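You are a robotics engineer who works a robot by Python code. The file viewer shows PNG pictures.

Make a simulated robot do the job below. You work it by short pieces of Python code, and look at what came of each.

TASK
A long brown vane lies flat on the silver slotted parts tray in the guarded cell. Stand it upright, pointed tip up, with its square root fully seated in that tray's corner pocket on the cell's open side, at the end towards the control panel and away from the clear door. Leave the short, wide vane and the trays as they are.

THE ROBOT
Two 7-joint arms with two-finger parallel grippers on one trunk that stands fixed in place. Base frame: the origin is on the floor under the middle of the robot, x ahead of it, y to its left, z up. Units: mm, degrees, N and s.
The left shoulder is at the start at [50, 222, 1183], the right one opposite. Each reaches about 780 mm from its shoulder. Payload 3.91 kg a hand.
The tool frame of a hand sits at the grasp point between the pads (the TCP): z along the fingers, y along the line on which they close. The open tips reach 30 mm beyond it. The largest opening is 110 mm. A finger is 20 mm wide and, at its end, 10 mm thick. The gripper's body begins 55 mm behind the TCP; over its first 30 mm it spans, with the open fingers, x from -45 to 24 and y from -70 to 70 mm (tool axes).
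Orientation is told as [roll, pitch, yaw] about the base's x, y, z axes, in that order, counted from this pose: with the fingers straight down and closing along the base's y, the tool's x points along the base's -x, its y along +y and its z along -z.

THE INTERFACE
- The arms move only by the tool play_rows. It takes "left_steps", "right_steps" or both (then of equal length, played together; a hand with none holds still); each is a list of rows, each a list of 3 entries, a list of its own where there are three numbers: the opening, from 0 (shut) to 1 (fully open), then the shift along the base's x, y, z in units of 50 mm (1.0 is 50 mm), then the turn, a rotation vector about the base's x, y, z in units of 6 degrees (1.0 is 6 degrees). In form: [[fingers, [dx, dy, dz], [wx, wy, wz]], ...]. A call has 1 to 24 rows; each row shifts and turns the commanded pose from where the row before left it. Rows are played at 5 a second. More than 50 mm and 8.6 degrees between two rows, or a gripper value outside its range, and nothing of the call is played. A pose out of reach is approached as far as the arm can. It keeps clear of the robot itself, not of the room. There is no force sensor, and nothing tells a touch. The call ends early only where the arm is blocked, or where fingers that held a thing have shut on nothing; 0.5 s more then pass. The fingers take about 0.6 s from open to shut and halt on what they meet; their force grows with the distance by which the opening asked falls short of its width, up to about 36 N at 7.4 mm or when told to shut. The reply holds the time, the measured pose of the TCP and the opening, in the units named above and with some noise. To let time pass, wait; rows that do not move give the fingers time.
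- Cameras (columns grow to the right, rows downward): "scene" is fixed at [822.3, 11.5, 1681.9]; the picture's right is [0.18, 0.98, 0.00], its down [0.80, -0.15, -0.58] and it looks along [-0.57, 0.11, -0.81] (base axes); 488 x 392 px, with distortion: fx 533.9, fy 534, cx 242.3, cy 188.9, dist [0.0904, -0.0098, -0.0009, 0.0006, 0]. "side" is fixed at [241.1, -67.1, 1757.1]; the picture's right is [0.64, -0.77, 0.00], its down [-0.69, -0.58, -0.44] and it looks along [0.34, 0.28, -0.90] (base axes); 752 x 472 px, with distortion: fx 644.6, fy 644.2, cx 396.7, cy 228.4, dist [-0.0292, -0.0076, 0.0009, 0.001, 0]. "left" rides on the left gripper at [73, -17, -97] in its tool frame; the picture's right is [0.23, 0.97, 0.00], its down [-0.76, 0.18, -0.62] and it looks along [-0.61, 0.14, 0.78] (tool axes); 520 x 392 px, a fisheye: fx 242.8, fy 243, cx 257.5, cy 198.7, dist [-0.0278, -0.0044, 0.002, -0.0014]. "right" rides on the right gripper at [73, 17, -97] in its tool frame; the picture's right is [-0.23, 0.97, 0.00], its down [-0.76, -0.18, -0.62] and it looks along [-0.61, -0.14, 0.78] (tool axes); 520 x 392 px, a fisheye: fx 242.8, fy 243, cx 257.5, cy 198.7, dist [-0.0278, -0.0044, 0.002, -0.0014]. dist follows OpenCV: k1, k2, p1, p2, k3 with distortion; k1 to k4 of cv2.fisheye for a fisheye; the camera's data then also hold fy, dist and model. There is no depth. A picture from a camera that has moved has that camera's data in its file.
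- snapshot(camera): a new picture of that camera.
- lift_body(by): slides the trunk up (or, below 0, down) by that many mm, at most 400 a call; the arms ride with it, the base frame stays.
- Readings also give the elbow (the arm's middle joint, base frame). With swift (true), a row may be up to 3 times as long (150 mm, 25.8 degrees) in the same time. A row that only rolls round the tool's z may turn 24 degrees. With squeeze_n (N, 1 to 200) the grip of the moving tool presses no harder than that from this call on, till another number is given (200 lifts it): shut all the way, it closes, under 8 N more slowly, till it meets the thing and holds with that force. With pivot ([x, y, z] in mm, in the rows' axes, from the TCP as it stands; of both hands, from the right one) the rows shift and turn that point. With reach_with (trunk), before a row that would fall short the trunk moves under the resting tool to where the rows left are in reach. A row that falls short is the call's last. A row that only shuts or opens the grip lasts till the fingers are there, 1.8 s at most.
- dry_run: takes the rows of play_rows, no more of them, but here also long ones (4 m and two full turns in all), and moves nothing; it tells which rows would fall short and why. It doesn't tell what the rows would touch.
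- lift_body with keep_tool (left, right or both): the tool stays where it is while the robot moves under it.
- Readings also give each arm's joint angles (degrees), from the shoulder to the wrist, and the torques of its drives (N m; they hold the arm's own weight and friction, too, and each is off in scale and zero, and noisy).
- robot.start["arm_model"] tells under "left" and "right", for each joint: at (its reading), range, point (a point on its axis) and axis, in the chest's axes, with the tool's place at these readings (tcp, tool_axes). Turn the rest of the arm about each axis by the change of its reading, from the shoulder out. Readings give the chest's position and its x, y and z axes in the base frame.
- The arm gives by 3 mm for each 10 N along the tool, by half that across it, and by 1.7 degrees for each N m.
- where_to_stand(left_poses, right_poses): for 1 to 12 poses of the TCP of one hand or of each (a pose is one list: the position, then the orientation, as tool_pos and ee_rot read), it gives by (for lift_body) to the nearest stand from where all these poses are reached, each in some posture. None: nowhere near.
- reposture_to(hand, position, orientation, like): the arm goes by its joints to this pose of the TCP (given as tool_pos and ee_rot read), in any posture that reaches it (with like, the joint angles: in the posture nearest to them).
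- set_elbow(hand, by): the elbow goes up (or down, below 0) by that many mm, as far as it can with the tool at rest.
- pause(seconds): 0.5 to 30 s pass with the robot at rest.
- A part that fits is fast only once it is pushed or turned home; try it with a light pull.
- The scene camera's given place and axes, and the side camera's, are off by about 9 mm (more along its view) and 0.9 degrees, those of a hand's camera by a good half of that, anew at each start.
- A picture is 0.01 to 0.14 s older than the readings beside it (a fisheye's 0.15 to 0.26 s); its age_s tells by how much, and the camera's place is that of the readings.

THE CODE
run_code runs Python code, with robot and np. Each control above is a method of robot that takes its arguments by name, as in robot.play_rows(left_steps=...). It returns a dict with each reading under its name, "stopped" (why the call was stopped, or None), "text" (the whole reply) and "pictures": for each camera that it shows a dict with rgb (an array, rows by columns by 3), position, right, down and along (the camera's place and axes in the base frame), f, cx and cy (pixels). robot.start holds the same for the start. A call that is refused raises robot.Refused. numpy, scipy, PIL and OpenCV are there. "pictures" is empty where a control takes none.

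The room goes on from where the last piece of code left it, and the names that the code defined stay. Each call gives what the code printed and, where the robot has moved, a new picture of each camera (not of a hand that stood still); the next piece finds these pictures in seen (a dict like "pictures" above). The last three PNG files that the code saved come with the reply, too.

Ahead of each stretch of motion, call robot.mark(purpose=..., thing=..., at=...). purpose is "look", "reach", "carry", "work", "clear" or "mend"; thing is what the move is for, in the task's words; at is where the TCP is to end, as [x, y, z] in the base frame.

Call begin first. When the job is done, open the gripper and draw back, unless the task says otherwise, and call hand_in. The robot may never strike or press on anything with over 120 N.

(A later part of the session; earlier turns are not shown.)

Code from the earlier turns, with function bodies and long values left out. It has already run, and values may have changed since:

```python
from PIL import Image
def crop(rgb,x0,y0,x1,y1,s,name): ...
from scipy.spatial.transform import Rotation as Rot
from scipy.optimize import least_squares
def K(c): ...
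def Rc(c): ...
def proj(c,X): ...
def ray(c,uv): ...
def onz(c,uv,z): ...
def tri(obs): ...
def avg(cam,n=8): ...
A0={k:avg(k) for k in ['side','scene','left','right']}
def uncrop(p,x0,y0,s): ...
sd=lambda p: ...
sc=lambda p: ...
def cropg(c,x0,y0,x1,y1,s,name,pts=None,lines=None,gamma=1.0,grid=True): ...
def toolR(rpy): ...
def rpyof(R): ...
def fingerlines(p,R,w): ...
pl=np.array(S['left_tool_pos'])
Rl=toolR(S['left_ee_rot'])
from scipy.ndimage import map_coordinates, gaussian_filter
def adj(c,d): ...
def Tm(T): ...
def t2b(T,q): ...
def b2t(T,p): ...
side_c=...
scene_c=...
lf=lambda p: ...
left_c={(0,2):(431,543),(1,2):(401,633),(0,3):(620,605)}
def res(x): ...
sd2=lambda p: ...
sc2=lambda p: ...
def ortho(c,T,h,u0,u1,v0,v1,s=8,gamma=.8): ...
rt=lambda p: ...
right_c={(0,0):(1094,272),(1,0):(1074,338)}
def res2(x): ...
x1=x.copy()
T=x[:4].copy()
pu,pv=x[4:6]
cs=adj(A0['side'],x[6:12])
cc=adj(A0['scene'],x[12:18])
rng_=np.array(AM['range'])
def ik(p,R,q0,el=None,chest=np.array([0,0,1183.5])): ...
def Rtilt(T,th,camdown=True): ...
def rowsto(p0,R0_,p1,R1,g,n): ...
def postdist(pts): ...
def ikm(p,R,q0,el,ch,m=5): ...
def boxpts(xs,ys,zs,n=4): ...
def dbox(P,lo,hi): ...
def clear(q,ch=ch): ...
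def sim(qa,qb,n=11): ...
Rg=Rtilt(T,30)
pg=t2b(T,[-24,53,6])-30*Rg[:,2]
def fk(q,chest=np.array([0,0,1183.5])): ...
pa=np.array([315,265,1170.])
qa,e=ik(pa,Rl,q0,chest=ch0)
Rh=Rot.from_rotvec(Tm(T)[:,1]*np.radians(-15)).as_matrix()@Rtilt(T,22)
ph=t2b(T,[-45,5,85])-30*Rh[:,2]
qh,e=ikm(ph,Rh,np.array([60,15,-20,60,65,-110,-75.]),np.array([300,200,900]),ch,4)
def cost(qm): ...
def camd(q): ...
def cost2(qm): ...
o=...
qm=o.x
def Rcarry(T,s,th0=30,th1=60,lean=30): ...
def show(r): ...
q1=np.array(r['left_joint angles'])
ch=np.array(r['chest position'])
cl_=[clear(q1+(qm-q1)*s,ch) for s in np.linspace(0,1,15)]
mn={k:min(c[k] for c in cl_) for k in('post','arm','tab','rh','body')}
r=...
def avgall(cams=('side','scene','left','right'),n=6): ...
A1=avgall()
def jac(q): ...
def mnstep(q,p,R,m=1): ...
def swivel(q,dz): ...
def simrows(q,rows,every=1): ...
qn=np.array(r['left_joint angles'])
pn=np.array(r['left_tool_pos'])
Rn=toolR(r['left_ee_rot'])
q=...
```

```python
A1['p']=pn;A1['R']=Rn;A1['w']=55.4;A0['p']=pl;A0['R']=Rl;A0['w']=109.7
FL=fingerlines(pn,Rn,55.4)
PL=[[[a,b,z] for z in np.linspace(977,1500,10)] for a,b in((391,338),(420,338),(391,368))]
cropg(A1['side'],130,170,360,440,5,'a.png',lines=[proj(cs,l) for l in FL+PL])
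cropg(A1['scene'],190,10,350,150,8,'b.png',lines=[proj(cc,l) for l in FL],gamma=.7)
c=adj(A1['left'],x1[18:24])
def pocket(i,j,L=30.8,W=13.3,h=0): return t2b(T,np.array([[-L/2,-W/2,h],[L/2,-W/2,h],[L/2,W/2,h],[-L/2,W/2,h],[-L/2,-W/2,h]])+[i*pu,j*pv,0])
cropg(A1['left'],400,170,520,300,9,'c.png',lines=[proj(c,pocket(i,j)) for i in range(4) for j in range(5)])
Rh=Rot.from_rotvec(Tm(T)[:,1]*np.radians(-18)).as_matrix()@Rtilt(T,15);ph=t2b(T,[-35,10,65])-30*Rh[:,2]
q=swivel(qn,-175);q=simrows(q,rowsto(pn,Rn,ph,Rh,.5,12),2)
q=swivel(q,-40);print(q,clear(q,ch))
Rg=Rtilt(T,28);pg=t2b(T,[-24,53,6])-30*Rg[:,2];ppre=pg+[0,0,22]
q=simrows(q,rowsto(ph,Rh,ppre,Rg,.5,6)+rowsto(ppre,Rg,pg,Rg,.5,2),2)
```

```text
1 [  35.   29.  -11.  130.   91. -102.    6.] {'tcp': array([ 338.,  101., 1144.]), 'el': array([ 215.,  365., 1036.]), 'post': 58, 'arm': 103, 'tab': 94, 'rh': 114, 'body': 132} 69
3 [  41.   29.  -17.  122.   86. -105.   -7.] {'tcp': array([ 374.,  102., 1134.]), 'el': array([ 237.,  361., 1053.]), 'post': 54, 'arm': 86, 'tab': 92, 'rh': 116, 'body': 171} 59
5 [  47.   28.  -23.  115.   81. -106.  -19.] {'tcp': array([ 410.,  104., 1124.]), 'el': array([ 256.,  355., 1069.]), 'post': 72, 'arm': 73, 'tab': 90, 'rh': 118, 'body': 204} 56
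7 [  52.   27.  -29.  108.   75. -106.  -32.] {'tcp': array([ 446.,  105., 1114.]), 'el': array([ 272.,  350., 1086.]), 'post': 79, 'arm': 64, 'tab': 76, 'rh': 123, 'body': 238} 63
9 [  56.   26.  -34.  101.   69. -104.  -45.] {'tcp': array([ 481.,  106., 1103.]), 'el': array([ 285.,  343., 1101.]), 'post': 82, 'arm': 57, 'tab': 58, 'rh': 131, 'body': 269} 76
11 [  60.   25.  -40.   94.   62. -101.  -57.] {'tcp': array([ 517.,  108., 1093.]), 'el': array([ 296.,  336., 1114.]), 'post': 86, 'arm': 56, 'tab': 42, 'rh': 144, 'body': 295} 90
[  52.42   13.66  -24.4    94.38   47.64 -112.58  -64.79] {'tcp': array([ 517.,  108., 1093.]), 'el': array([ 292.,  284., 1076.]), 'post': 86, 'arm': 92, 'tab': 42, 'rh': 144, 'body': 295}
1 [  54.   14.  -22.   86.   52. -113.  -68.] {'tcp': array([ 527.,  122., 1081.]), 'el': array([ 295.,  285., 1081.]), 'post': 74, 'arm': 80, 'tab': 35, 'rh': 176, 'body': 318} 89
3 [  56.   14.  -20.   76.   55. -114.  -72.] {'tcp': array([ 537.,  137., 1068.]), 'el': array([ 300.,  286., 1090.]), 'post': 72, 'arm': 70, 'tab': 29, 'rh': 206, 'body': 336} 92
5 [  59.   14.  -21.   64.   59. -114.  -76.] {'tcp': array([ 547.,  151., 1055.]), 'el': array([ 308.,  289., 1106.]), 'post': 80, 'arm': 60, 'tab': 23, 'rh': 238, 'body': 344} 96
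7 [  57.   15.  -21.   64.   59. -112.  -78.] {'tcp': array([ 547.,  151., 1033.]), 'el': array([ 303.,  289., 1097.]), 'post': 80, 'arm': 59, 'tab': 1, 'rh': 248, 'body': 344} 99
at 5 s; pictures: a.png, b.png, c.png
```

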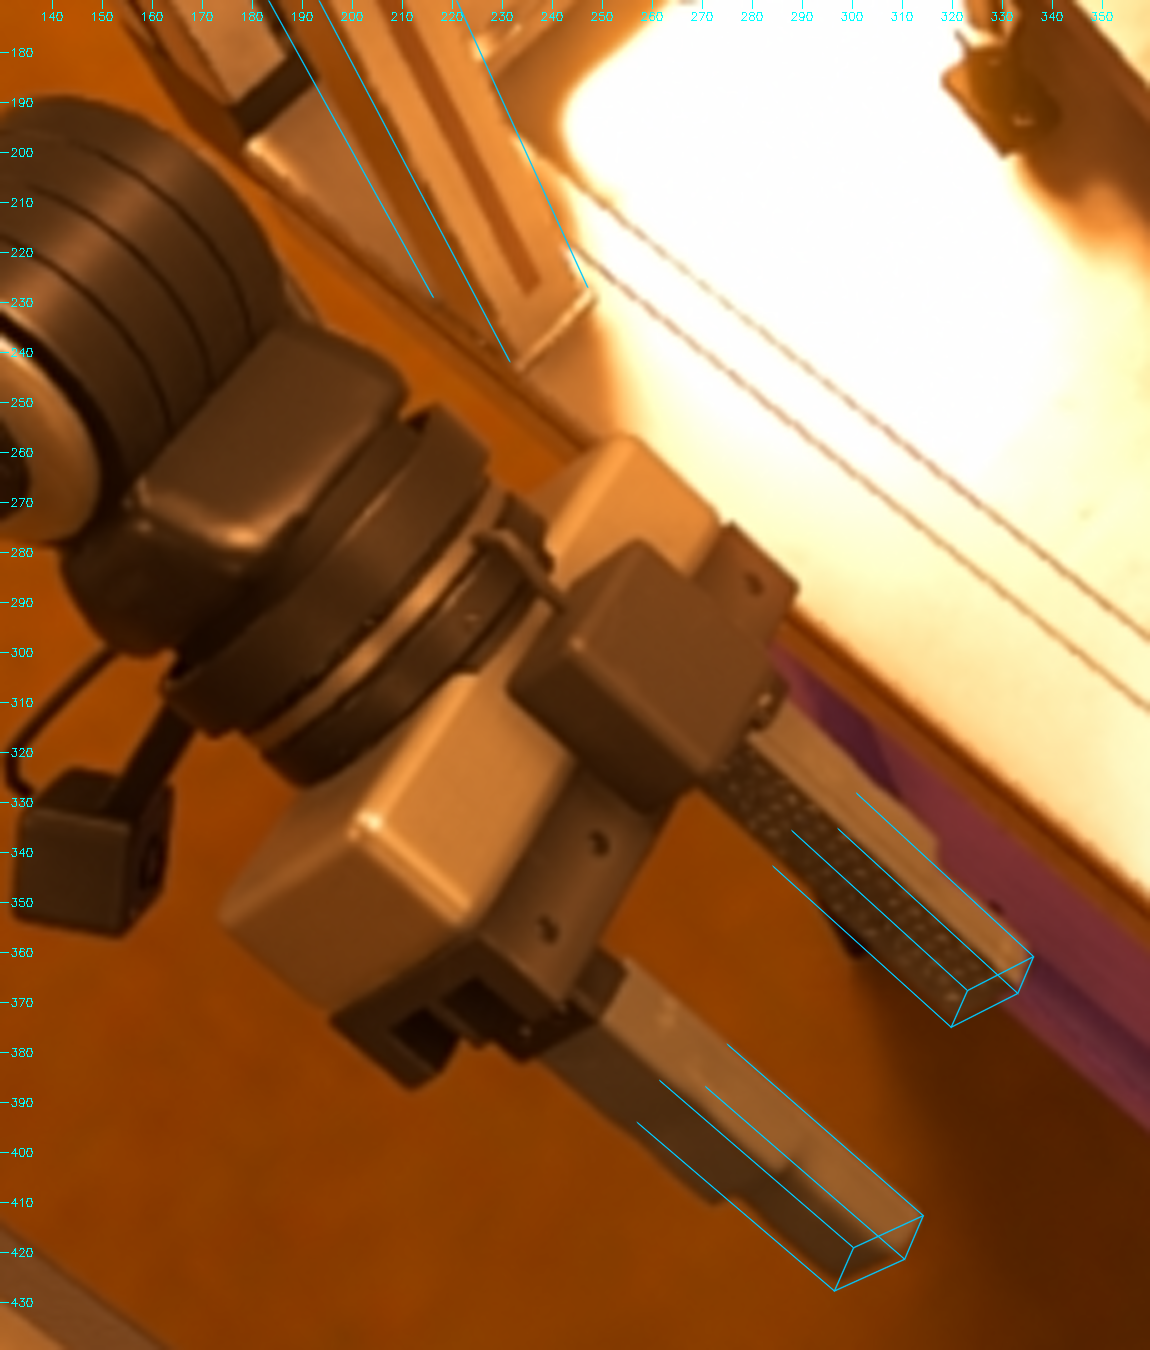

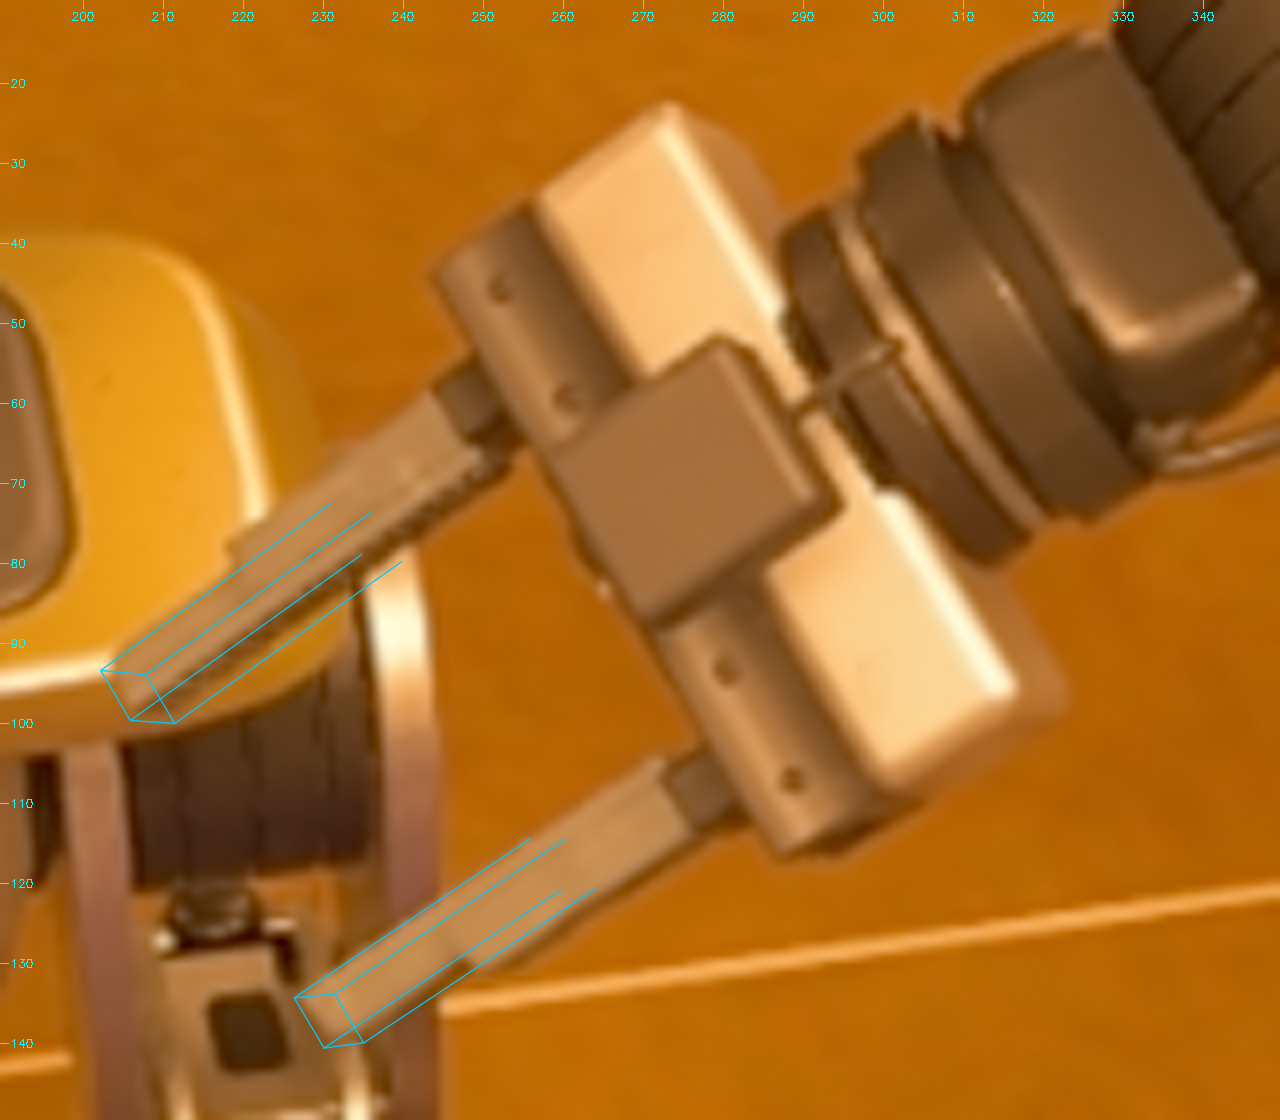

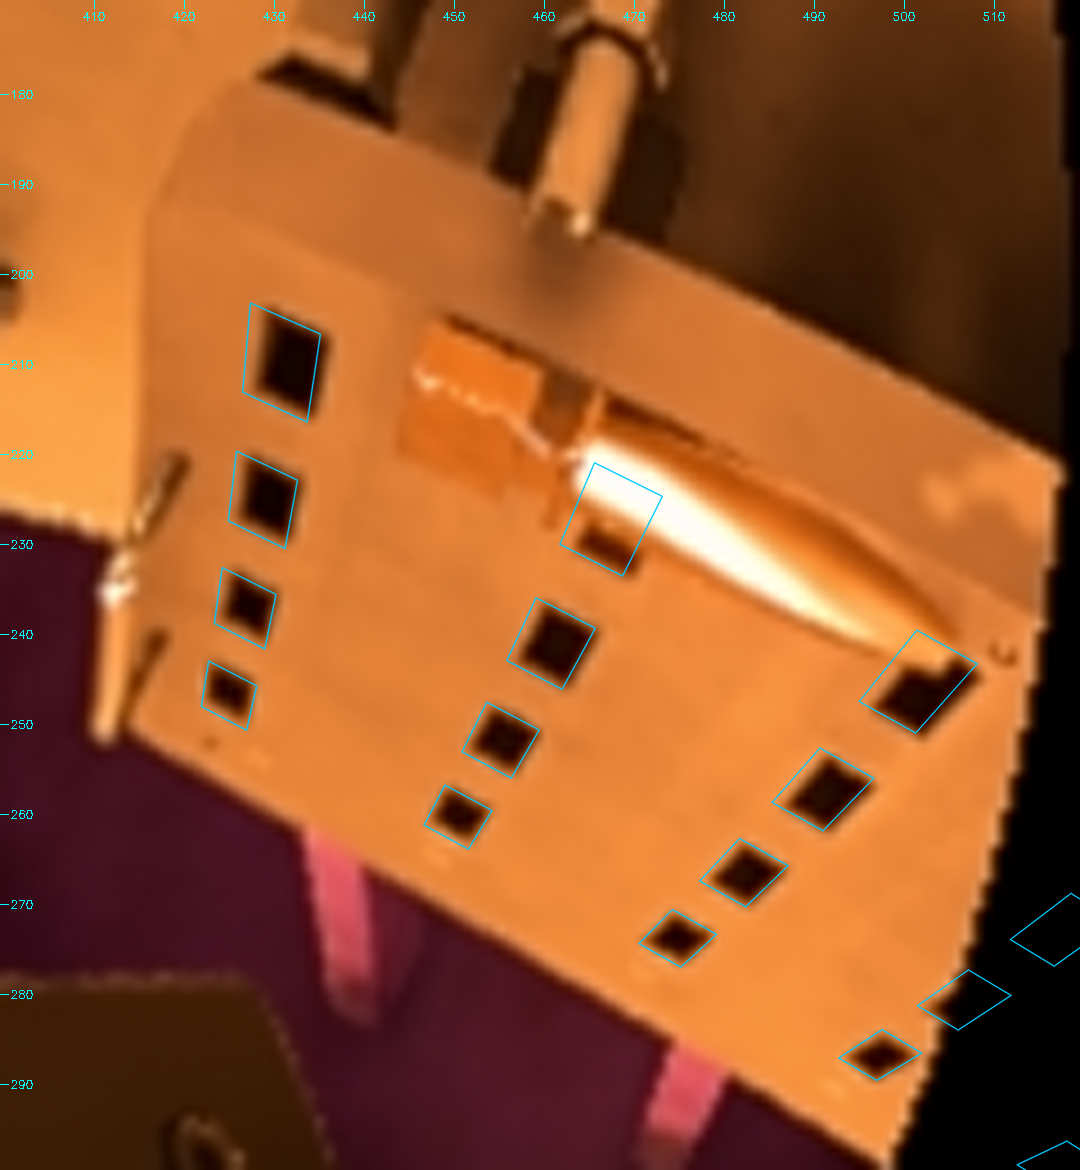

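```python
robot.mark(purpose='reach',thing='long brown vane',at=[float(v) for v in pg])
r=robot.set_elbow(hand='left',by=-175);show(r)
qn=np.array(r['left_joint angles']);pn=np.array(r['left_tool_pos']);Rn=toolR(r['left_ee_rot'])
rows=rowsto(pn,Rn,ph,Rh,.5,12)
q=simrows(qn,rows,3);d=robot.dry_run(left_steps=rows);print(d['text'])
if clear(q,ch)['arm']>=52 and 'fall short:' not in d['text']:
    r=robot.play_rows(left_steps=rows);show(r)
```

```text
None {'clock': 7.3, 'left_tool_pos': [302.1, 100.2, 1153.4], 'left_ee_rot': [-39.0, -42.5, -37.0], 'left_width': 55.4, 'left_joint angles': [27.7, 27.8, -3.3, 138.0, 94.0, -100.3, 18.3], 'left_joint torques': [7.78, 2.97, 1.93, 1.94, 0.16, 0.61, -0.01], 'left_elbow': [189.4, 358.2, 1015.2], 'chest position': [-0.1, -0.8, 1238.8]}
2 [  37.   28.  -13.  126.   88. -105.   -0.] {'tcp': array([ 356.,  102., 1139.]), 'el': array([ 227.,  357., 1040.]), 'post': 51, 'arm': 95, 'tab': 93, 'rh': 116, 'body': 155} 61
5 [  46.   27.  -22.  115.   80. -107.  -19.] {'tcp': array([ 410.,  104., 1124.]), 'el': array([ 255.,  352., 1066.]), 'post': 71, 'arm': 75, 'tab': 91, 'rh': 118, 'body': 204} 54
8 [  53.   26.  -30.  105.   71. -106.  -39.] {'tcp': array([ 463.,  106., 1108.]), 'el': array([ 278.,  344., 1090.]), 'post': 81, 'arm': 62, 'tab': 66, 'rh': 127, 'body': 254} 68
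11 [  59.   25.  -39.   95.   62. -102.  -57.] {'tcp': array([ 517.,  108., 1093.]), 'el': array([ 295.,  335., 1111.]), 'post': 85, 'arm': 57, 'tab': 41, 'rh': 145, 'body': 294} 90
every row is in reach
None {'clock': 10.2, 'left_tool_pos': [516.5, 108.9, 1093.6], 'left_ee_rot': [18.8, -14.1, -107.6], 'left_width': 55.4, 'left_joint angles': [62.4, 28.1, -44.6, 94.9, 66.1, -97.4, -54.8], 'left_joint torques': [12.88, 0.46, 4.98, 2.99, -0.07, 0.37, -0.02], 'left_elbow': [295.3, 350.5, 1129.5], "left joints allow a turn about the tool's z of": [120.0, -240.0], 'chest position': [-0.2, -0.7, 1239.3]}
at 10 s; pictures: scene, left, side
```

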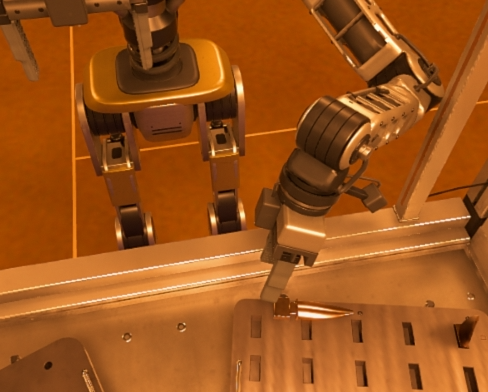

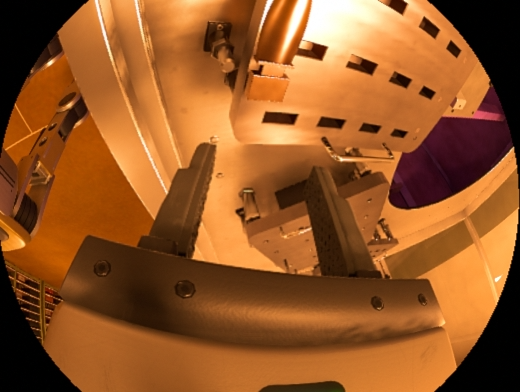

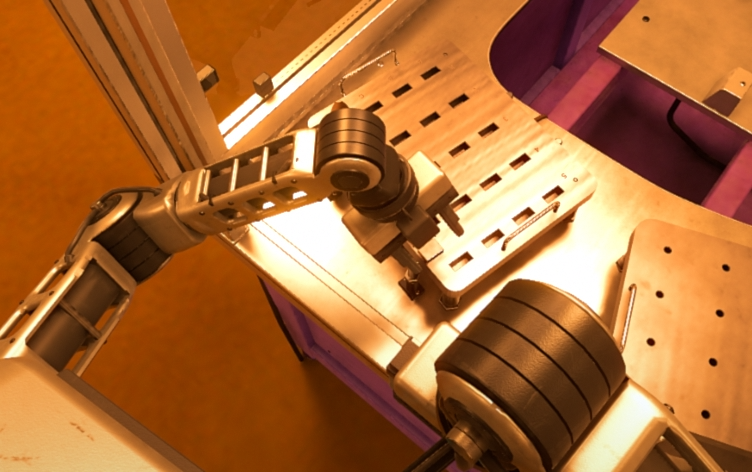

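```python
def state(r): return np.array(r['left_tool_pos']),toolR(r['left_ee_rot']),np.array(r['left_joint angles'])
pn,Rn,qn=state(r);print(clear(qn,ch))
A2=avgall(n=8);A2['p']=pn;A2['R']=Rn;A2['w']=55.4
for A in (A0,A1,A2): print((A['left']['position']-A['p'])@A['R'],(Rc(A['left'])@A['R']).round(4).tolist())
c=adj(A2['left'],x1[18:24])
cropg(A2['left'],190,0,470,190,5,'a.png',lines=[proj(c,pocket(i,j)) for i in range(4) for j in range(5)]+[proj(c,l) for l in fingerlines(pn,Rn,55.4)])
cropg(A2['left'],230,0,340,135,9,'b.png')
cropg(A2['right'],300,100,480,250,7,'c.png')
```

```text
{'tcp': array([ 516.,  108., 1092.]), 'el': array([ 295.,  350., 1127.]), 'post': 86, 'arm': 48, 'tab': 40, 'rh': 145, 'body': 294}
[ 73.33 -17.4  -97.53] [[0.2292, 0.9734, -0.0006], [-0.7619, 0.179, -0.6225], [-0.6058, 0.1432, 0.7826]]
[ 73.3  -17.45 -97.69] [[0.2265, 0.974, 0.0017], [-0.7638, 0.1787, -0.6202], [-0.6044, 0.1392, 0.7845]]
[ 73.26 -17.82 -98.04] [[0.2286, 0.9735, -0.0006], [-0.7621, 0.1785, -0.6223], [-0.6057, 0.1427, 0.7828]]
at 10 s; pictures: a.png, b.png, c.png
```

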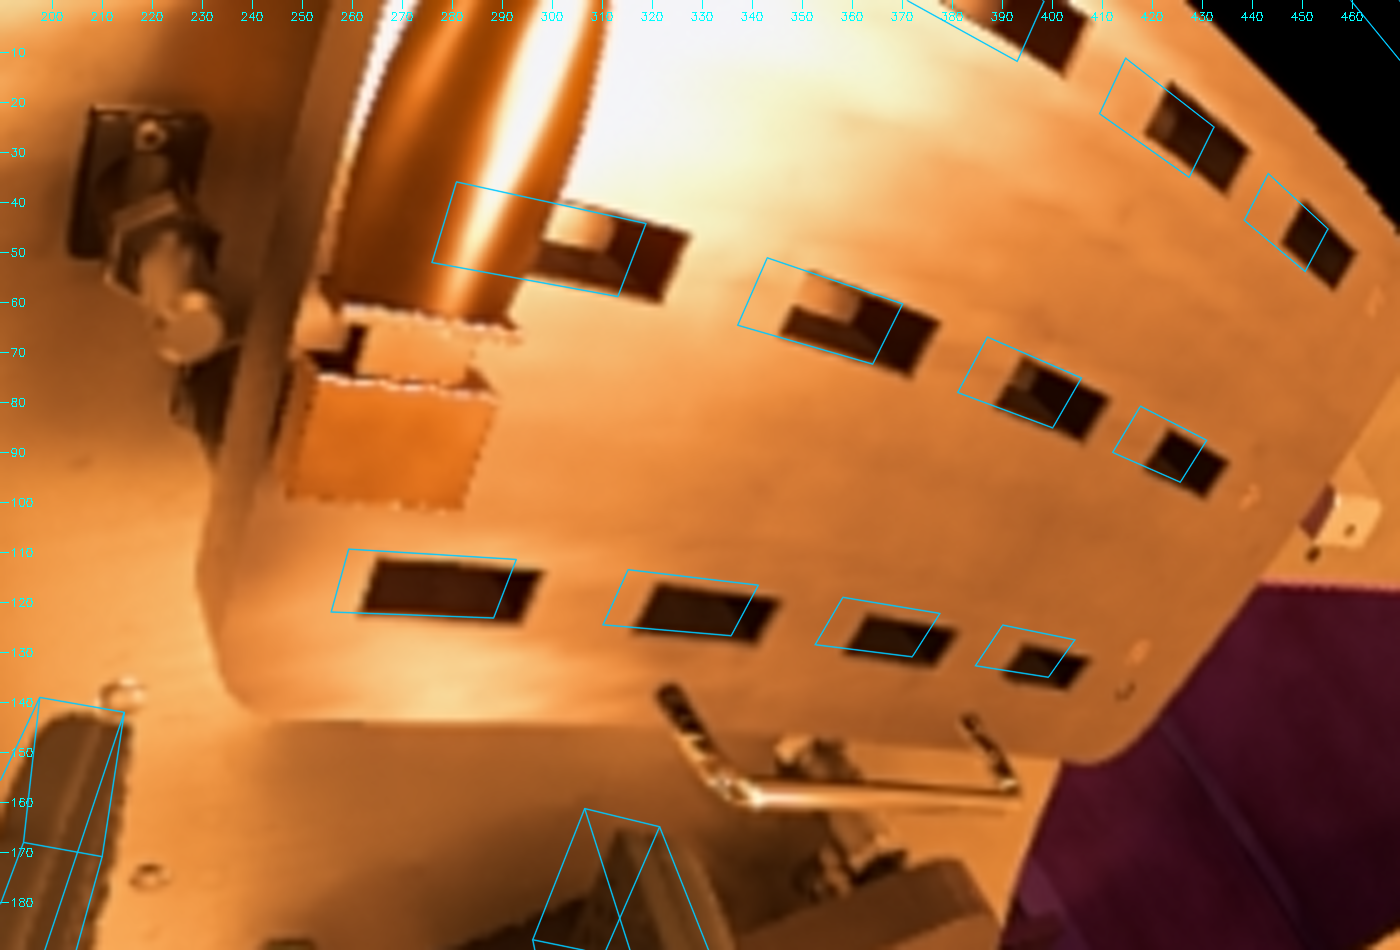

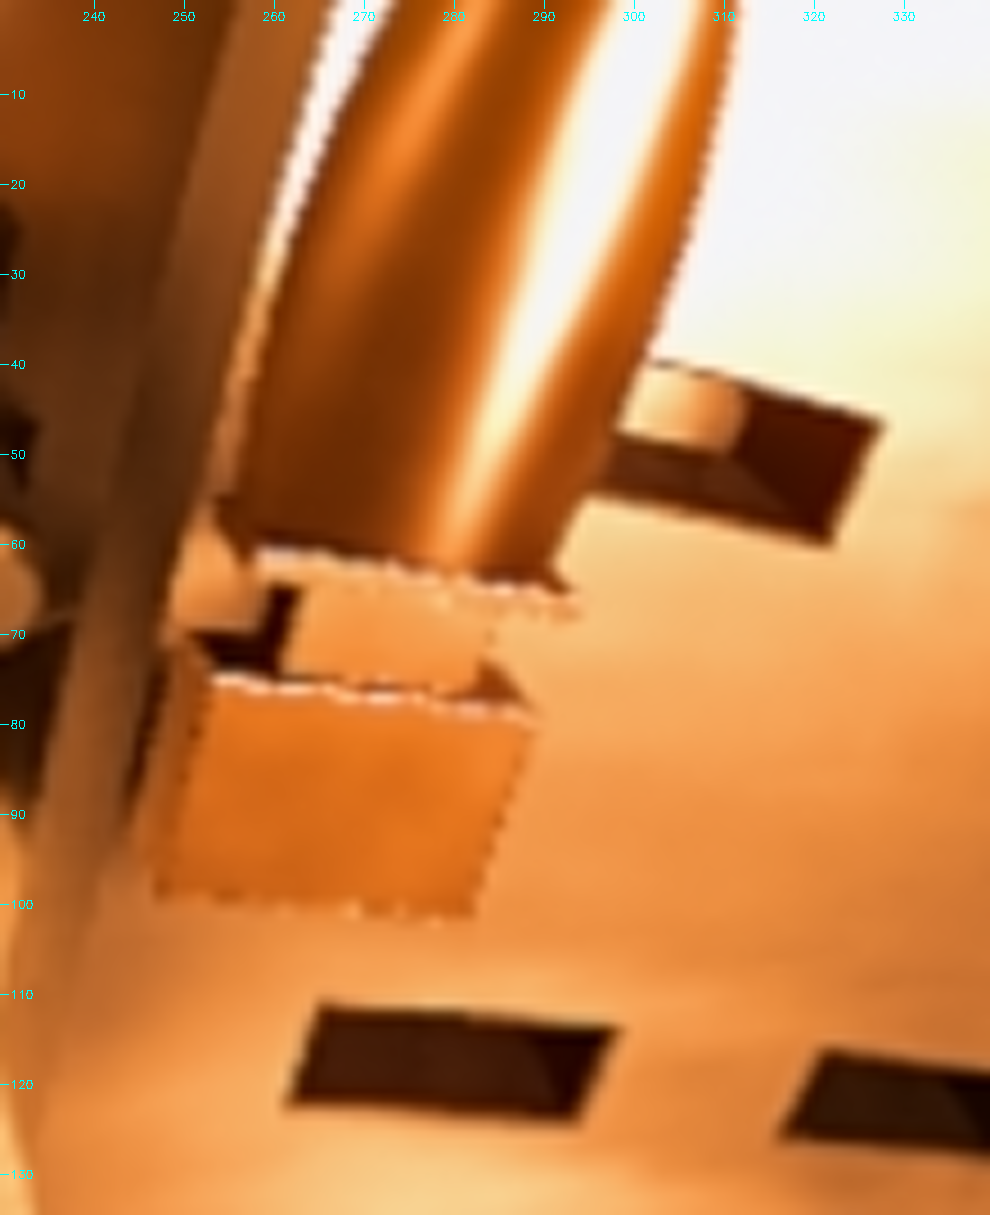

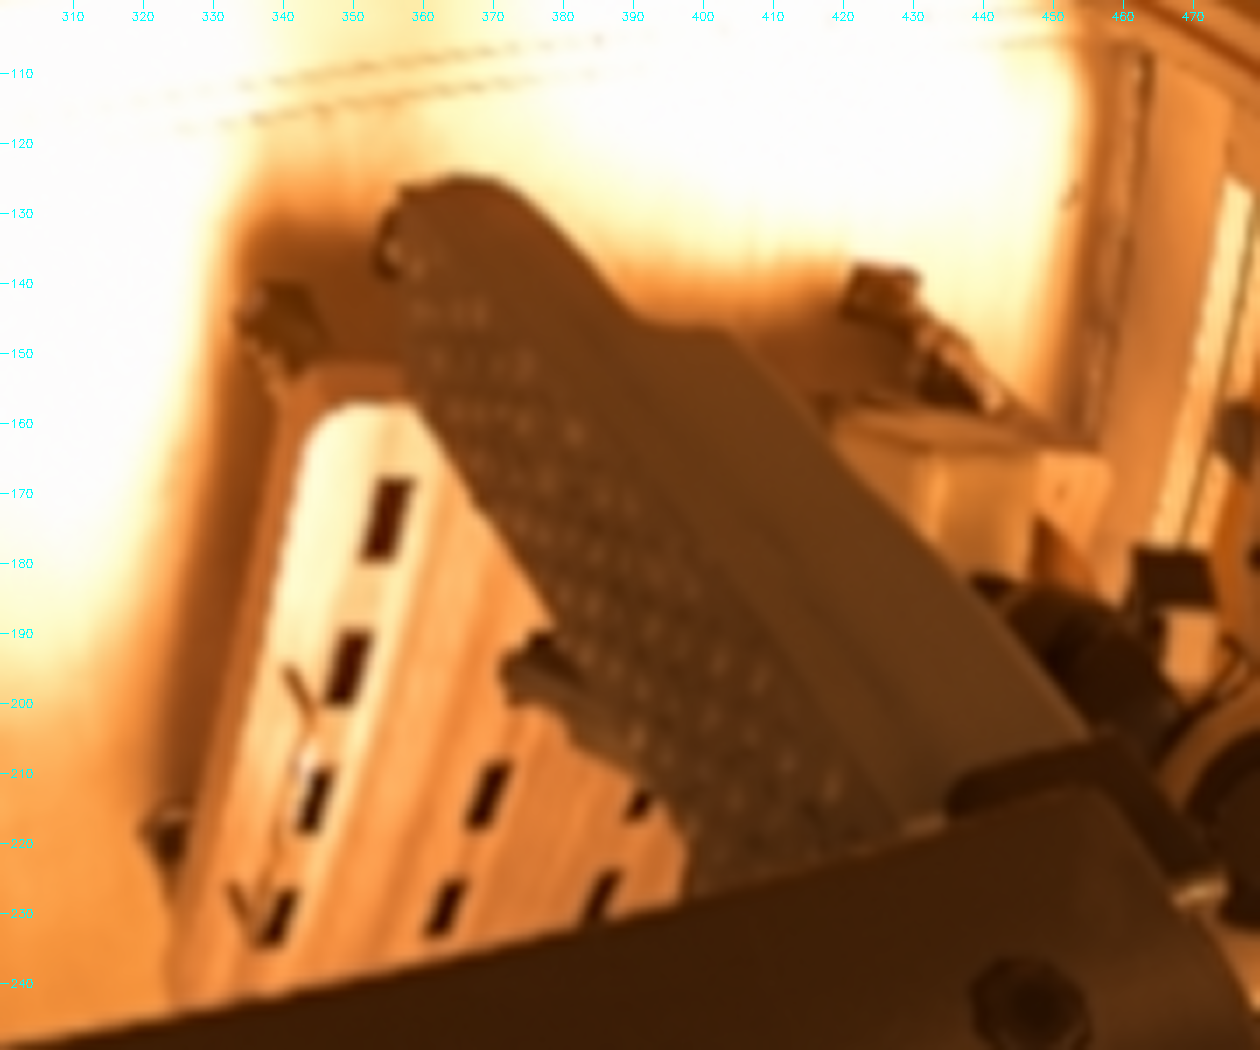

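```python
CAMP=np.array([73.3,-17.4,-97.5]);CAMR=Rc(A2['left'])@A2['R']
def toolpose(c):
    R=Rc(c).T@CAMR; return c['position']-R@CAMP,R
u2=lambda p:uncrop(p,190,0,5);u1=lambda p:uncrop(p,400,170,9);u3=lambda p:uncrop(p,300,100,7)
CEN=[('side',A0,{k:sd(v) for k,v in side_c.items()}),('scene',A0,{k:sc(v) for k,v in scene_c.items()}),('left',A0,{k:lf(v) for k,v in left_c.items()}),('right',A0,{k:rt(v) for k,v in right_c.items()}),
('left',A1,{k:u1(v) for k,v in {(0,0):(290,363),(1,0):(269,500),(2,0):(248,608),(3,0):(231,693),(1,1):(555,645),(2,1):(503,740),(3,1):(458,816),(1,2):(829,791),(2,2):(747,875),(3,2):(678,938),(3,3):(877,1055)}.items()}),
('left',A2,{k:u2(v) for k,v in {(0,0):(451,591),(1,0):(706,615),(2,0):(900,640),(3,0):(1045,667),(1,1):(861,324),(2,1):(1052,398),(3,1):(1187,463),(2,2):(1197,138),(3,2):(1318,246)}.items()}),
('right',A2,{k:u3(v) for k,v in {(0,0):(387,520),(1,0):(348,668),(2,1):(488,795),(3,1):(446,908)}.items()})]
uA=lambda p:uncrop(p,190,10,8);uB=lambda p:uncrop(p,130,170,5);uC=lambda p:uncrop(p,0,0,3);uD=lambda p:uncrop(p,0,60,3)
# gripper screws: (cam,A,xsign,index along +y,uv)
SCR=[('scene',A1,-1,i,uA(p)) for i,p in enumerate([(502,291),(569,398),(727,671),(793,779)])]+[('side',A1,-1,0,uB((548,931))),('side',A1,-1,1,uB((599,843))),('side',A1,-1,3,uB((754,582)))]+[('scene',A0,-1,0,uC((1116,268))),('scene',A0,-1,1,uC((1165,259)))]+[('left',A0,1,i,uD(p)) for i,p in enumerate([(307,623),(555,686),(1132,728),(1268,717)])]
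VIEWS=[A0,A1,A2]
CI={'side':0,'scene':1,'left':2,'right':3}
# x: T(4) pu pv L W | cams 24 | screws 4 | per view 6
def vi(A): return [i for i,B in enumerate(VIEWS) if B is A][0]
def nomleft(x,A): k=36+6*vi(A); return adj(A['left'],x[k:k+6])
def cam(x,n,A): return adj(nomleft(x,A) if n=='left' else A[n],x[8+6*CI[n]:14+6*CI[n]])
EDG=[]
def resB(x):
    r=[];T_=x[:4]
    if not EDG:
        for n,A,D in CEN: r.append(((proj(cam(x,n,A),t2b(T_,[[i*x[4],j*x[5],0] for i,j in D]))-np.array(list(D.values())))/.3).ravel())
        r.append((x[6:8]-[30.8,13.2]))
    for n,A,ij,ab,uv,nn,wt in EDG:
        e=np.sum((proj(cam(x,n,A),t2b(T_,np.c_[ij*x[4:6]+ab*x[6:8],np.zeros(len(ij))]))-uv)*nn,1)
        r.append((e-e.mean()*.8)*wt)
    for n,A,sx,i,uv in SCR:
        p,R=toolpose(nomleft(x,A));q_=[sx*x[32],[-x[33],-x[34],x[34],x[33]][i],x[35]]
        r.append((proj(cam(x,n,A),p+R@q_)[0]-uv)/.4)
    r+=[x[8:20]/np.tile([6,6,9,.6,.6,.6],2),x[20:32]/np.tile([3,3,5,.35,.35,.35],2),[(x[32]-24)/1.5,(x[35]+62)/2]]
    r.append(x[36:]/np.tile([.4,.4,.4,.12,.12,.12],len(VIEWS)))
    return np.concatenate(r)
xb=np.r_[x1[:6],30.8,13.2,x1[6:30],24,45,25,-62,np.zeros(18)]
def solveB():
    global xb,T,pu,pv
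    o=least_squares(resB,xb,loss='soft_l1');xb=o.x;T=xb[:4].copy();pu,pv=xb[4:6]
    print('cost',o.cost,len(o.fun),xb[:8],'\n',xb[8:32].reshape(4,6),xb[32:36],'\n',xb[36:].reshape(-1,6));s=np.sqrt(np.diag(np.linalg.inv(o.jac.T@o.jac)));print('sd',s[:8],s[20:26],s[32:36]);return o
o=solveB()
def edges(n,A,keys,rad=2.):
    c=cam(xb,n,A);g=c['f32']@[.5,.4,.1];O=[]
    for k in keys:
        for ab,nv,tv in [((a,s*.5),(0,s),(1,0)) for s in(1,-1) for a in(-.3,-.1,.1,.3)]+[((s*.5,b),(s,0),(0,1)) for s in(1,-1) for b in(-.15,.15)]:
            q_=np.r_[np.array(k)*xb[4:6]+np.array(ab)*xb[6:8],0]
            P3=proj(c,t2b(T,[q_,q_+np.r_[tv,0]*.1,q_+np.r_[nv,0]*.1]));t=P3[1]-P3[0];nn=np.array([-t[1],t[0]]);nn/=np.linalg.norm(nn)
            if nn@(P3[2]-P3[0])<0:nn=-nn
            s_=np.arange(-rad-1,rad+1.01,.1);pts=P3[0]+s_[:,None]*nn;v=map_coordinates(g,[pts[:,1],pts[:,0]],order=1);d=np.gradient(gaussian_filter(v,4))
            i=np.argmax(d[10:-10])+10
            if i in(10,len(s_)-11) or d[i]<.5: continue
            w=np.clip(d[i-10:i+11]-d[i]*.4,0,None);s0=w@s_[i-10:i+11]/w.sum();O.append((k,ab,P3[0]+s0*nn,nn))
    return (n,A,*[np.array([o_[m] for o_ in O],float) for m in range(4)],1/.4)
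EDG=[edges(n,A,list(D)) for n,A,D in CEN]
o=solveB()
for n,A,ij,ab,uv,nn,wt in EDG:
    e=np.sum((proj(cam(xb,n,A),t2b(T,np.c_[ij*xb[4:6]+ab*xb[6:8],np.zeros(len(ij))]))-uv)*nn,1);print(n,len(e),e.mean().round(2),e.std().round(2))
cs=cam(xb,'side',A0);cc=cam(xb,'scene',A0);c2=cam(xb,'left',A2);c1=cam(xb,'left',A1);u4=lambda p:uncrop(p,230,0,9)
for k,(a,b,d) in {'rootfar end':((735,645),(341,360),(474,917)),'rootnear end':((574,768),(344,172),(153,897)),'rootfar top':((645,533),(500,368),(540,716)),'rootnear top':((482,650),(497,180),(212,677)),'platfar':((583,482),(574,375),(580,605)),'platnear':((428,585),(572,185),(255,565))}.items():
    X,e=tri([(cs,sd2(a)),(cc,sc2(b)),(c2,u4(d)),(c2,u4(d))]);print(k,b2t(T,X),np.array(e))
print('tip',b2t(T,tri([(cs,sd2((168,143))),(cc,sc2((1138,322)))])[0]))
p_,R_=toolpose(nomleft(xb,A2))
cropg(A2['left'],140,0,400,280,5,'a.png',lines=[proj(c2,pocket(i,j,*xb[6:8],h)) for i in range(2) for j in range(2) for h in(0,-20)]+[proj(c2,l) for l in fingerlines(p_,R_,55.4)],gamma=.7)
```

```text
cost 28.336577838514742 178 [556.16  79.59 999.41 -12.89  54.26  66.06  30.8   13.2 ] 
 [[ 3.2  -2.35  1.04 -0.47 -0.3  -0.19]
 [-4.47 -1.59  5.53 -0.24 -0.35  0.16]
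 [-3.46 -3.77  6.34  0.45 -0.29  0.11]
 [-2.94  3.18 10.89 -0.12  0.06 -0.1 ]] [ 23.12  45.97  25.26 -64.46] 
 [[ 0.1   0.08 -0.04  0.05 -0.01  0.01]
 [ 0.01  0.19 -0.03 -0.02 -0.03 -0.09]
 [-0.22 -0.09  0.21  0.02  0.01  0.45]]
sd [0.92 0.98 1.66 0.15 0.25 0.29 1.   1.  ] [0.27 0.89 1.05 0.13 0.13 0.09] [0.58 0.3  0.19 1.31]
cost 96.21238603689852 698 [556.28  79.54 999.9  -13.01  54.25  66.18  31.04  12.97] 
 [[ 4.23 -3.01  0.21 -0.46 -0.25 -0.34]
 [-8.15 -4.06  5.3  -0.06 -0.68  0.14]
 [-3.31 -3.71  5.94  0.53 -0.24  0.13]
 [-2.27  1.41 14.22 -0.05 -0.05 -0.45]] [ 23.45  45.84  25.17 -64.96] 
 [[ 0.17 -0.   -0.2   0.02 -0.06  0.01]
 [ 0.19  0.29  0.11  0.    0.04 -0.06]
 [-0.26 -0.08  0.19  0.04 -0.01  0.51]]
sd [0.83 0.87 1.49 0.14 0.2  0.24 0.28 0.23] [0.24 0.84 0.98 0.1  0.12 0.09] [0.47 0.3  0.19 1.25]
side 196 0.23 0.22
scene 84 -0.12 0.33
left 36 0.26 0.16
right 24 0.44 0.14
left 132 0.34 0.16
left 108 0.36 0.18
right 48 0.38 0.17
rootfar end [-10.15  23.65  11.19] [0.89 0.47 0.63 0.63]
rootnear end [-37.19  23.18  10.55] [0.81 0.57 0.34 0.34]
rootfar top [-10.13  43.53  10.92] [0.8  0.75 0.08 0.08]
rootnear top [-36.82  43.43  10.53] [0.8  0.89 0.11 0.11]
platfar [-10.41  53.79  10.37] [1.16 0.25 0.5  0.5 ]
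platnear [-36.46  53.81  11.69] [0.59 0.47 0.26 0.26]
tip [-22.67 128.72   6.26]
at 10 s; pictures: a.png
```

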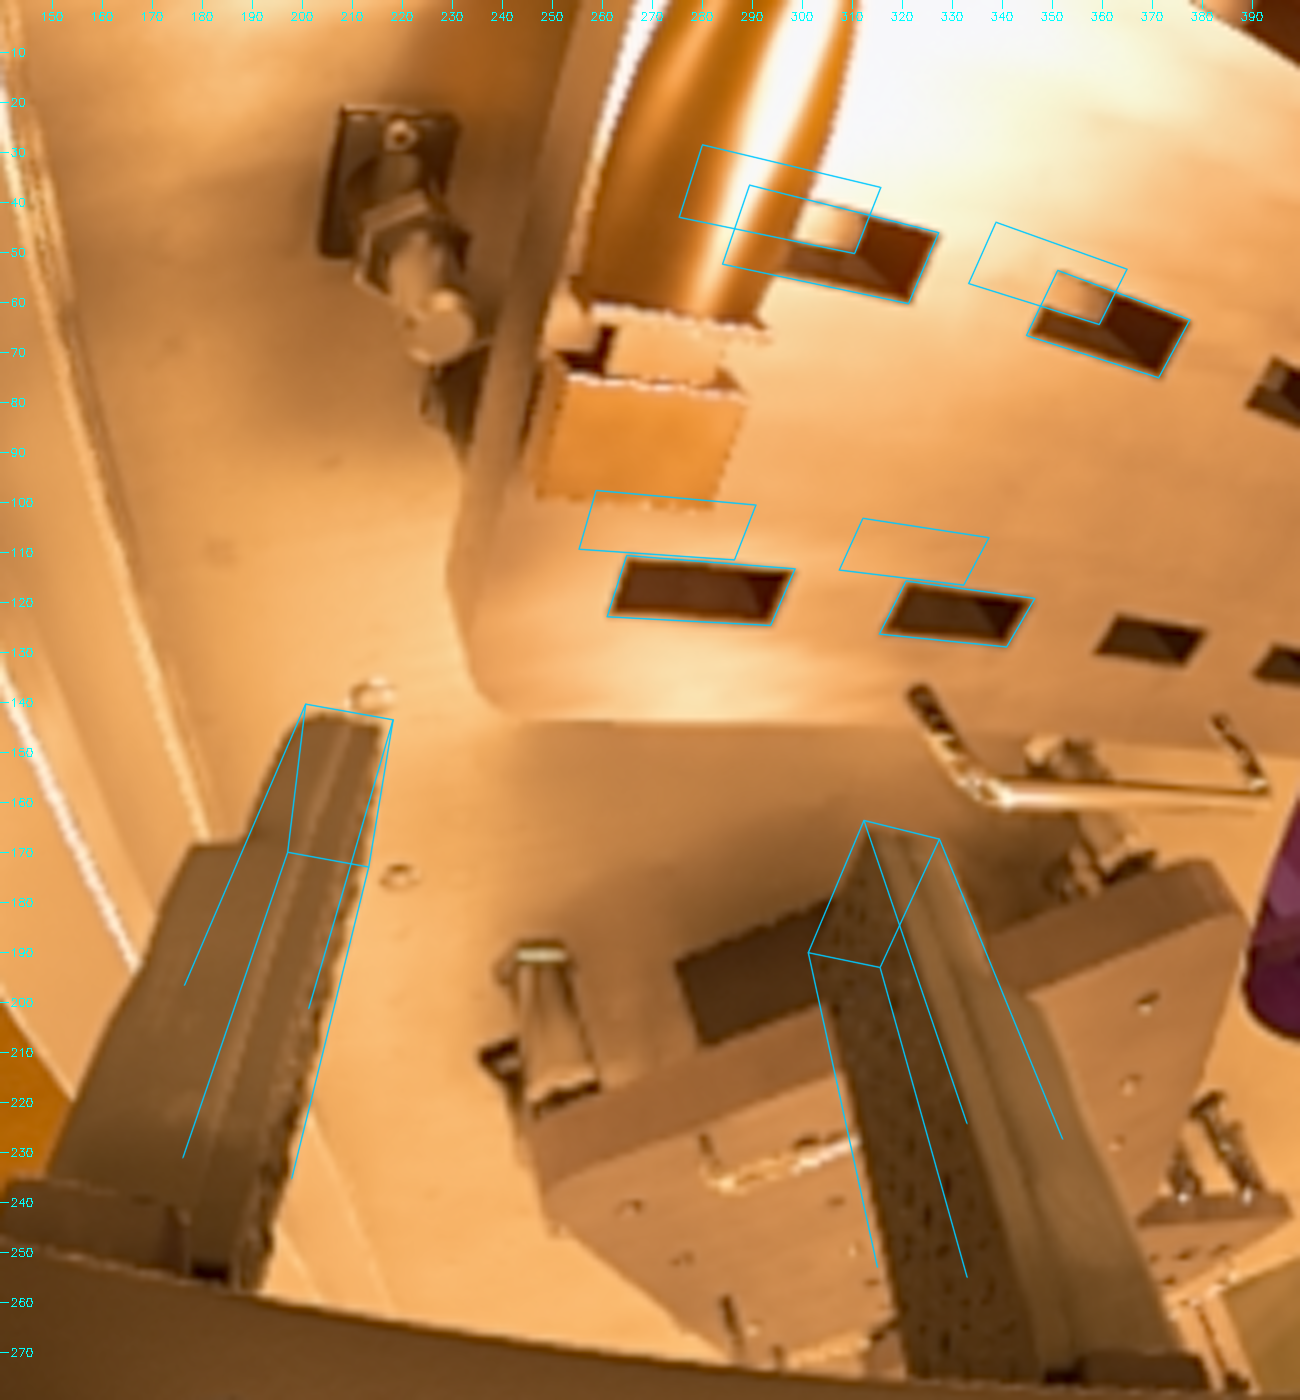

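```python
src_prior=np.array([1,1,1,.35,.35,.35])
_resB=resB
def resB(x):
    r=_resB(x);n=6*len(VIEWS);r[-n:]=x[36:]/np.tile(src_prior,len(VIEWS));return r
o=solveB()
TH=27
Rg=Rtilt(T,TH);pg=t2b(T,[-23.6,55.5,5.3])-30*Rg[:,2];ppre=pg+[0,0,15];print(pg)
robot.mark(purpose='reach',thing='long brown vane',at=[float(v) for v in pg])
r=robot.set_elbow(hand='left',by=-55);show(r);pn,Rn,qn=state(r);print(clear(qn,ch))
rows=rowsto(ph,Rh,ppre,Rg,.5,8)
simrows(qn,rows,2);print(robot.dry_run(left_steps=rows)['text'])
if clear(qn,ch)['arm']>72:
    r=robot.play_rows(left_steps=rows[:5]);show(r);pn,Rn,qn=state(r);print(clear(qn,ch))
```

```text
cost 91.29961800274246 698 [ 555.97   80.37 1000.5   -13.01   54.14   66.08   30.99   12.96] 
 [[ 4.84 -4.25  0.97 -0.41 -0.16 -0.36]
 [-7.45 -4.3   5.95 -0.08 -0.69  0.15]
 [-3.17 -3.55  5.24  0.39 -0.23  0.08]
 [-1.35  1.67 13.89 -0.09 -0.06 -0.43]] [ 23.83  45.83  25.16 -65.48] 
 [[ 0.31  0.03 -0.47  0.15 -0.14  0.05]
 [ 0.34  0.59  0.12  0.12  0.04 -0.03]
 [-0.69 -0.31  0.3   0.19 -0.08  0.56]]
sd [1.44 1.36 2.15 0.2  0.29 0.35 0.31 0.24] [0.28 1.26 1.52 0.22 0.17 0.11] [0.55 0.34 0.2  1.91]
[ 548.54  153.02 1032.53]
None {'clock': 11.2, 'left_tool_pos': [516.8, 108.5, 1093.1], 'left_ee_rot': [18.9, -14.3, -107.3], 'left_width': 55.4, 'left_joint angles': [52.5, 14.8, -25.3, 94.9, 48.9, -111.5, -64.0], 'left_joint torques': [13.46, 0.55, 2.83, 4.18, -0.04, 0.26, -0.03], 'left_elbow': [291.9, 291.4, 1076.1], 'chest position': [0.0, -0.0, 1239.3]}
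{'tcp': array([ 517.,  108., 1093.]), 'el': array([ 291.,  289., 1077.]), 'post': 85, 'arm': 88, 'tab': 41, 'rh': 145, 'body': 294}
1 [  53.   15.  -24.   89.   52. -112.  -67.] {'tcp': array([ 525.,  119., 1082.]), 'el': array([ 293.,  291., 1080.]), 'post': 76, 'arm': 79, 'tab': 34, 'rh': 169, 'body': 312} 89
3 [  54.   15.  -22.   82.   55. -112.  -70.] {'tcp': array([ 533.,  131., 1071.]), 'el': array([ 296.,  291., 1085.]), 'post': 71, 'arm': 71, 'tab': 28, 'rh': 193, 'body': 327} 91
5 [  56.   15.  -21.   73.   57. -113.  -73.] {'tcp': array([ 540.,  142., 1059.]), 'el': array([ 301.,  290., 1092.]), 'post': 73, 'arm': 64, 'tab': 22, 'rh': 217, 'body': 339} 94
7 [  58.   14.  -21.   64.   58. -113.  -77.] {'tcp': array([ 548.,  153., 1048.]), 'el': array([ 307.,  289., 1103.]), 'post': 80, 'arm': 60, 'tab': 16, 'rh': 241, 'body': 345} 97
every row is in reach
None {'clock': 12.6, 'left_tool_pos': [536.9, 137.6, 1065.1], 'left_ee_rot': [7.8, -22.2, -105.1], 'left_width': 55.4, 'left_joint angles': [57.4, 19.6, -29.1, 77.8, 63.1, -108.0, -68.2], 'left_joint torques': [14.34, 0.62, 3.81, 4.54, 0.28, 0.13, 0.0], 'left_elbow': [299.4, 313.0, 1100.7], "left joints allow a turn about the tool's z of": [100.0, -240.0], 'chest position': [0.1, 0.2, 1239.0]}
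{'tcp': array([ 537.,  137., 1066.]), 'el': array([ 298.,  312., 1101.]), 'post': 71, 'arm': 52, 'tab': 25, 'rh': 204, 'body': 334}
at 13 s; pictures: scene, left, side
```

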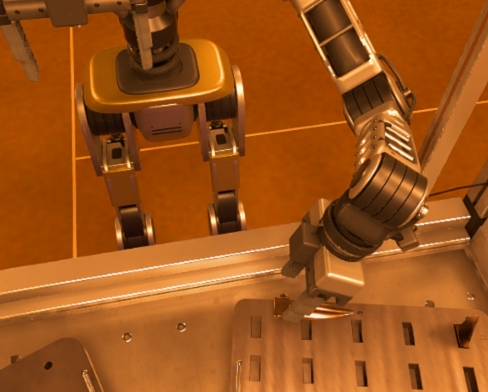

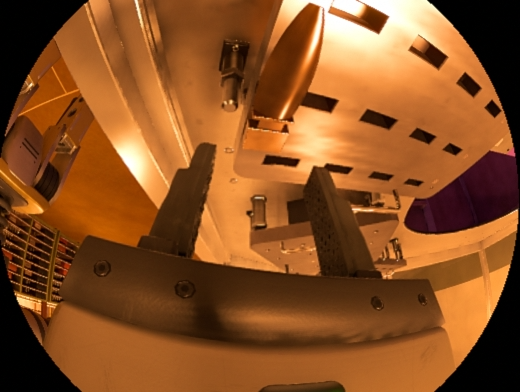

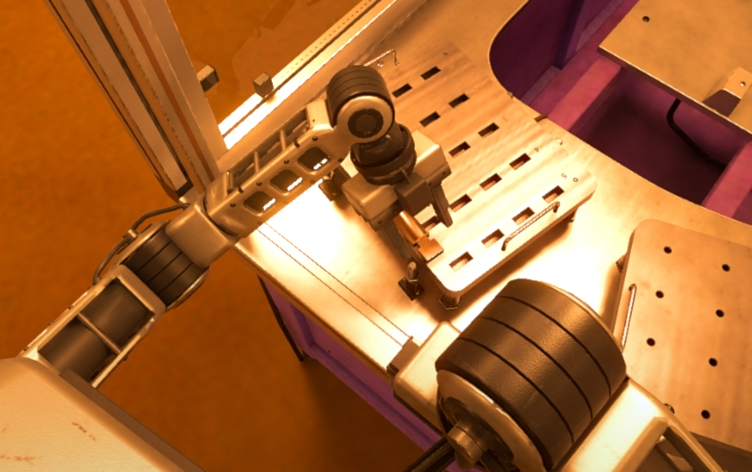

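```python
def addview(keys,w,init=None,n=8):
    global xb
    A=avgall(n=n);A['w']=w;A['p'],A['R']=toolpose(A['left']);VIEWS.append(A);xb=np.r_[xb,xb[-6:] if init is None else init]
    EDG.append(edges('left',A,keys,3.));k=36+6*(len(VIEWS)-1)
    for it in range(2):
        o=least_squares(lambda d:resB(np.r_[xb[:k],d]),xb[k:],loss='soft_l1');xb[k:]=o.x;EDG[-1]=edges('left',A,keys,2.)
    solveB();return A
A3=addview([(0,0),(2,0),(3,0),(1,1),(2,1),(3,1),(1,2),(2,2),(3,2)],55.4)
c3=cam(xb,'left',A3);c2=cam(xb,'left',A2)
Image.fromarray(np.vstack([ortho(c3,T,h,-45,5,-10,140,9) for h in(10,5)]+[ortho(c2,T,5,-45,5,-10,140,9)])).save('a.png')
p_,R_=toolpose(nomleft(xb,A3));print(p_-A3['p'],np.degrees(Rot.from_matrix(R_@A3['R'].T).as_rotvec()))
cs=cam(xb,'side',A3);cc=cam(xb,'scene',A3)
pts=fk(qn,ch)[2]
cropg(A3['side'],100,100,470,320,4,'b.png',lines=[proj(cs,l) for l in fingerlines(p_,R_,55.4)+[pts[[1,3,5]],pts[[4,5]]]])
cropg(A3['scene'],260,30,488,330,4,'c.png',lines=[proj(cc,l) for l in fingerlines(p_,R_,55.4)+[pts[[1,3,5]],pts[[4,5]],[[391,338,1140],[420,338,1140],[420,368,1140]]]])
print('post',tri([(cam(xb,'left',A0),(288.5,127)),(cc,(394,206)),(cs,uB((515,372)))]),tri([(cam(xb,'left',A0),(281,146)),(cc,(398.5,220)),(cs,uB((597,295)))]))
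```

```text
cost 108.81365796866702 812 [ 555.52   80.57 1000.74  -13.04   54.08   66.03   30.96   12.95] 
 [[ 4.58 -4.26  1.37 -0.41 -0.15 -0.39]
 [-7.52 -4.62  6.63 -0.09 -0.71  0.13]
 [-3.17 -3.32  5.03  0.38 -0.24  0.08]
 [-1.08  1.6  13.58 -0.11 -0.04 -0.44]] [ 23.83  45.79  25.14 -65.8 ] 
 [[ 0.3  -0.02 -0.47  0.13 -0.14  0.03]
 [ 0.29  0.47  0.1   0.11  0.07 -0.03]
 [-0.95 -0.41  0.29  0.2  -0.03  0.55]
 [ 0.23  0.17 -0.04  0.01 -0.12  0.01]]
sd [1.04 1.16 1.87 0.18 0.24 0.29 0.26 0.19] [0.28 1.16 1.46 0.19 0.16 0.1 ] [0.54 0.32 0.19 1.8 ]
[ 0.48 -0.06  0.2 ] [-0.02 -0.05  0.11]
post (array([392.21, 338.65, 974.88]), [0.9951716211296044, 0.6763673848918831, 1.4607899314164137]) (array([420.49, 335.77, 978.13]), [0.9300549695759699, 0.5095601368780863, 0.7402543214413984])
at 13 s; pictures: a.png, b.png, c.png
```

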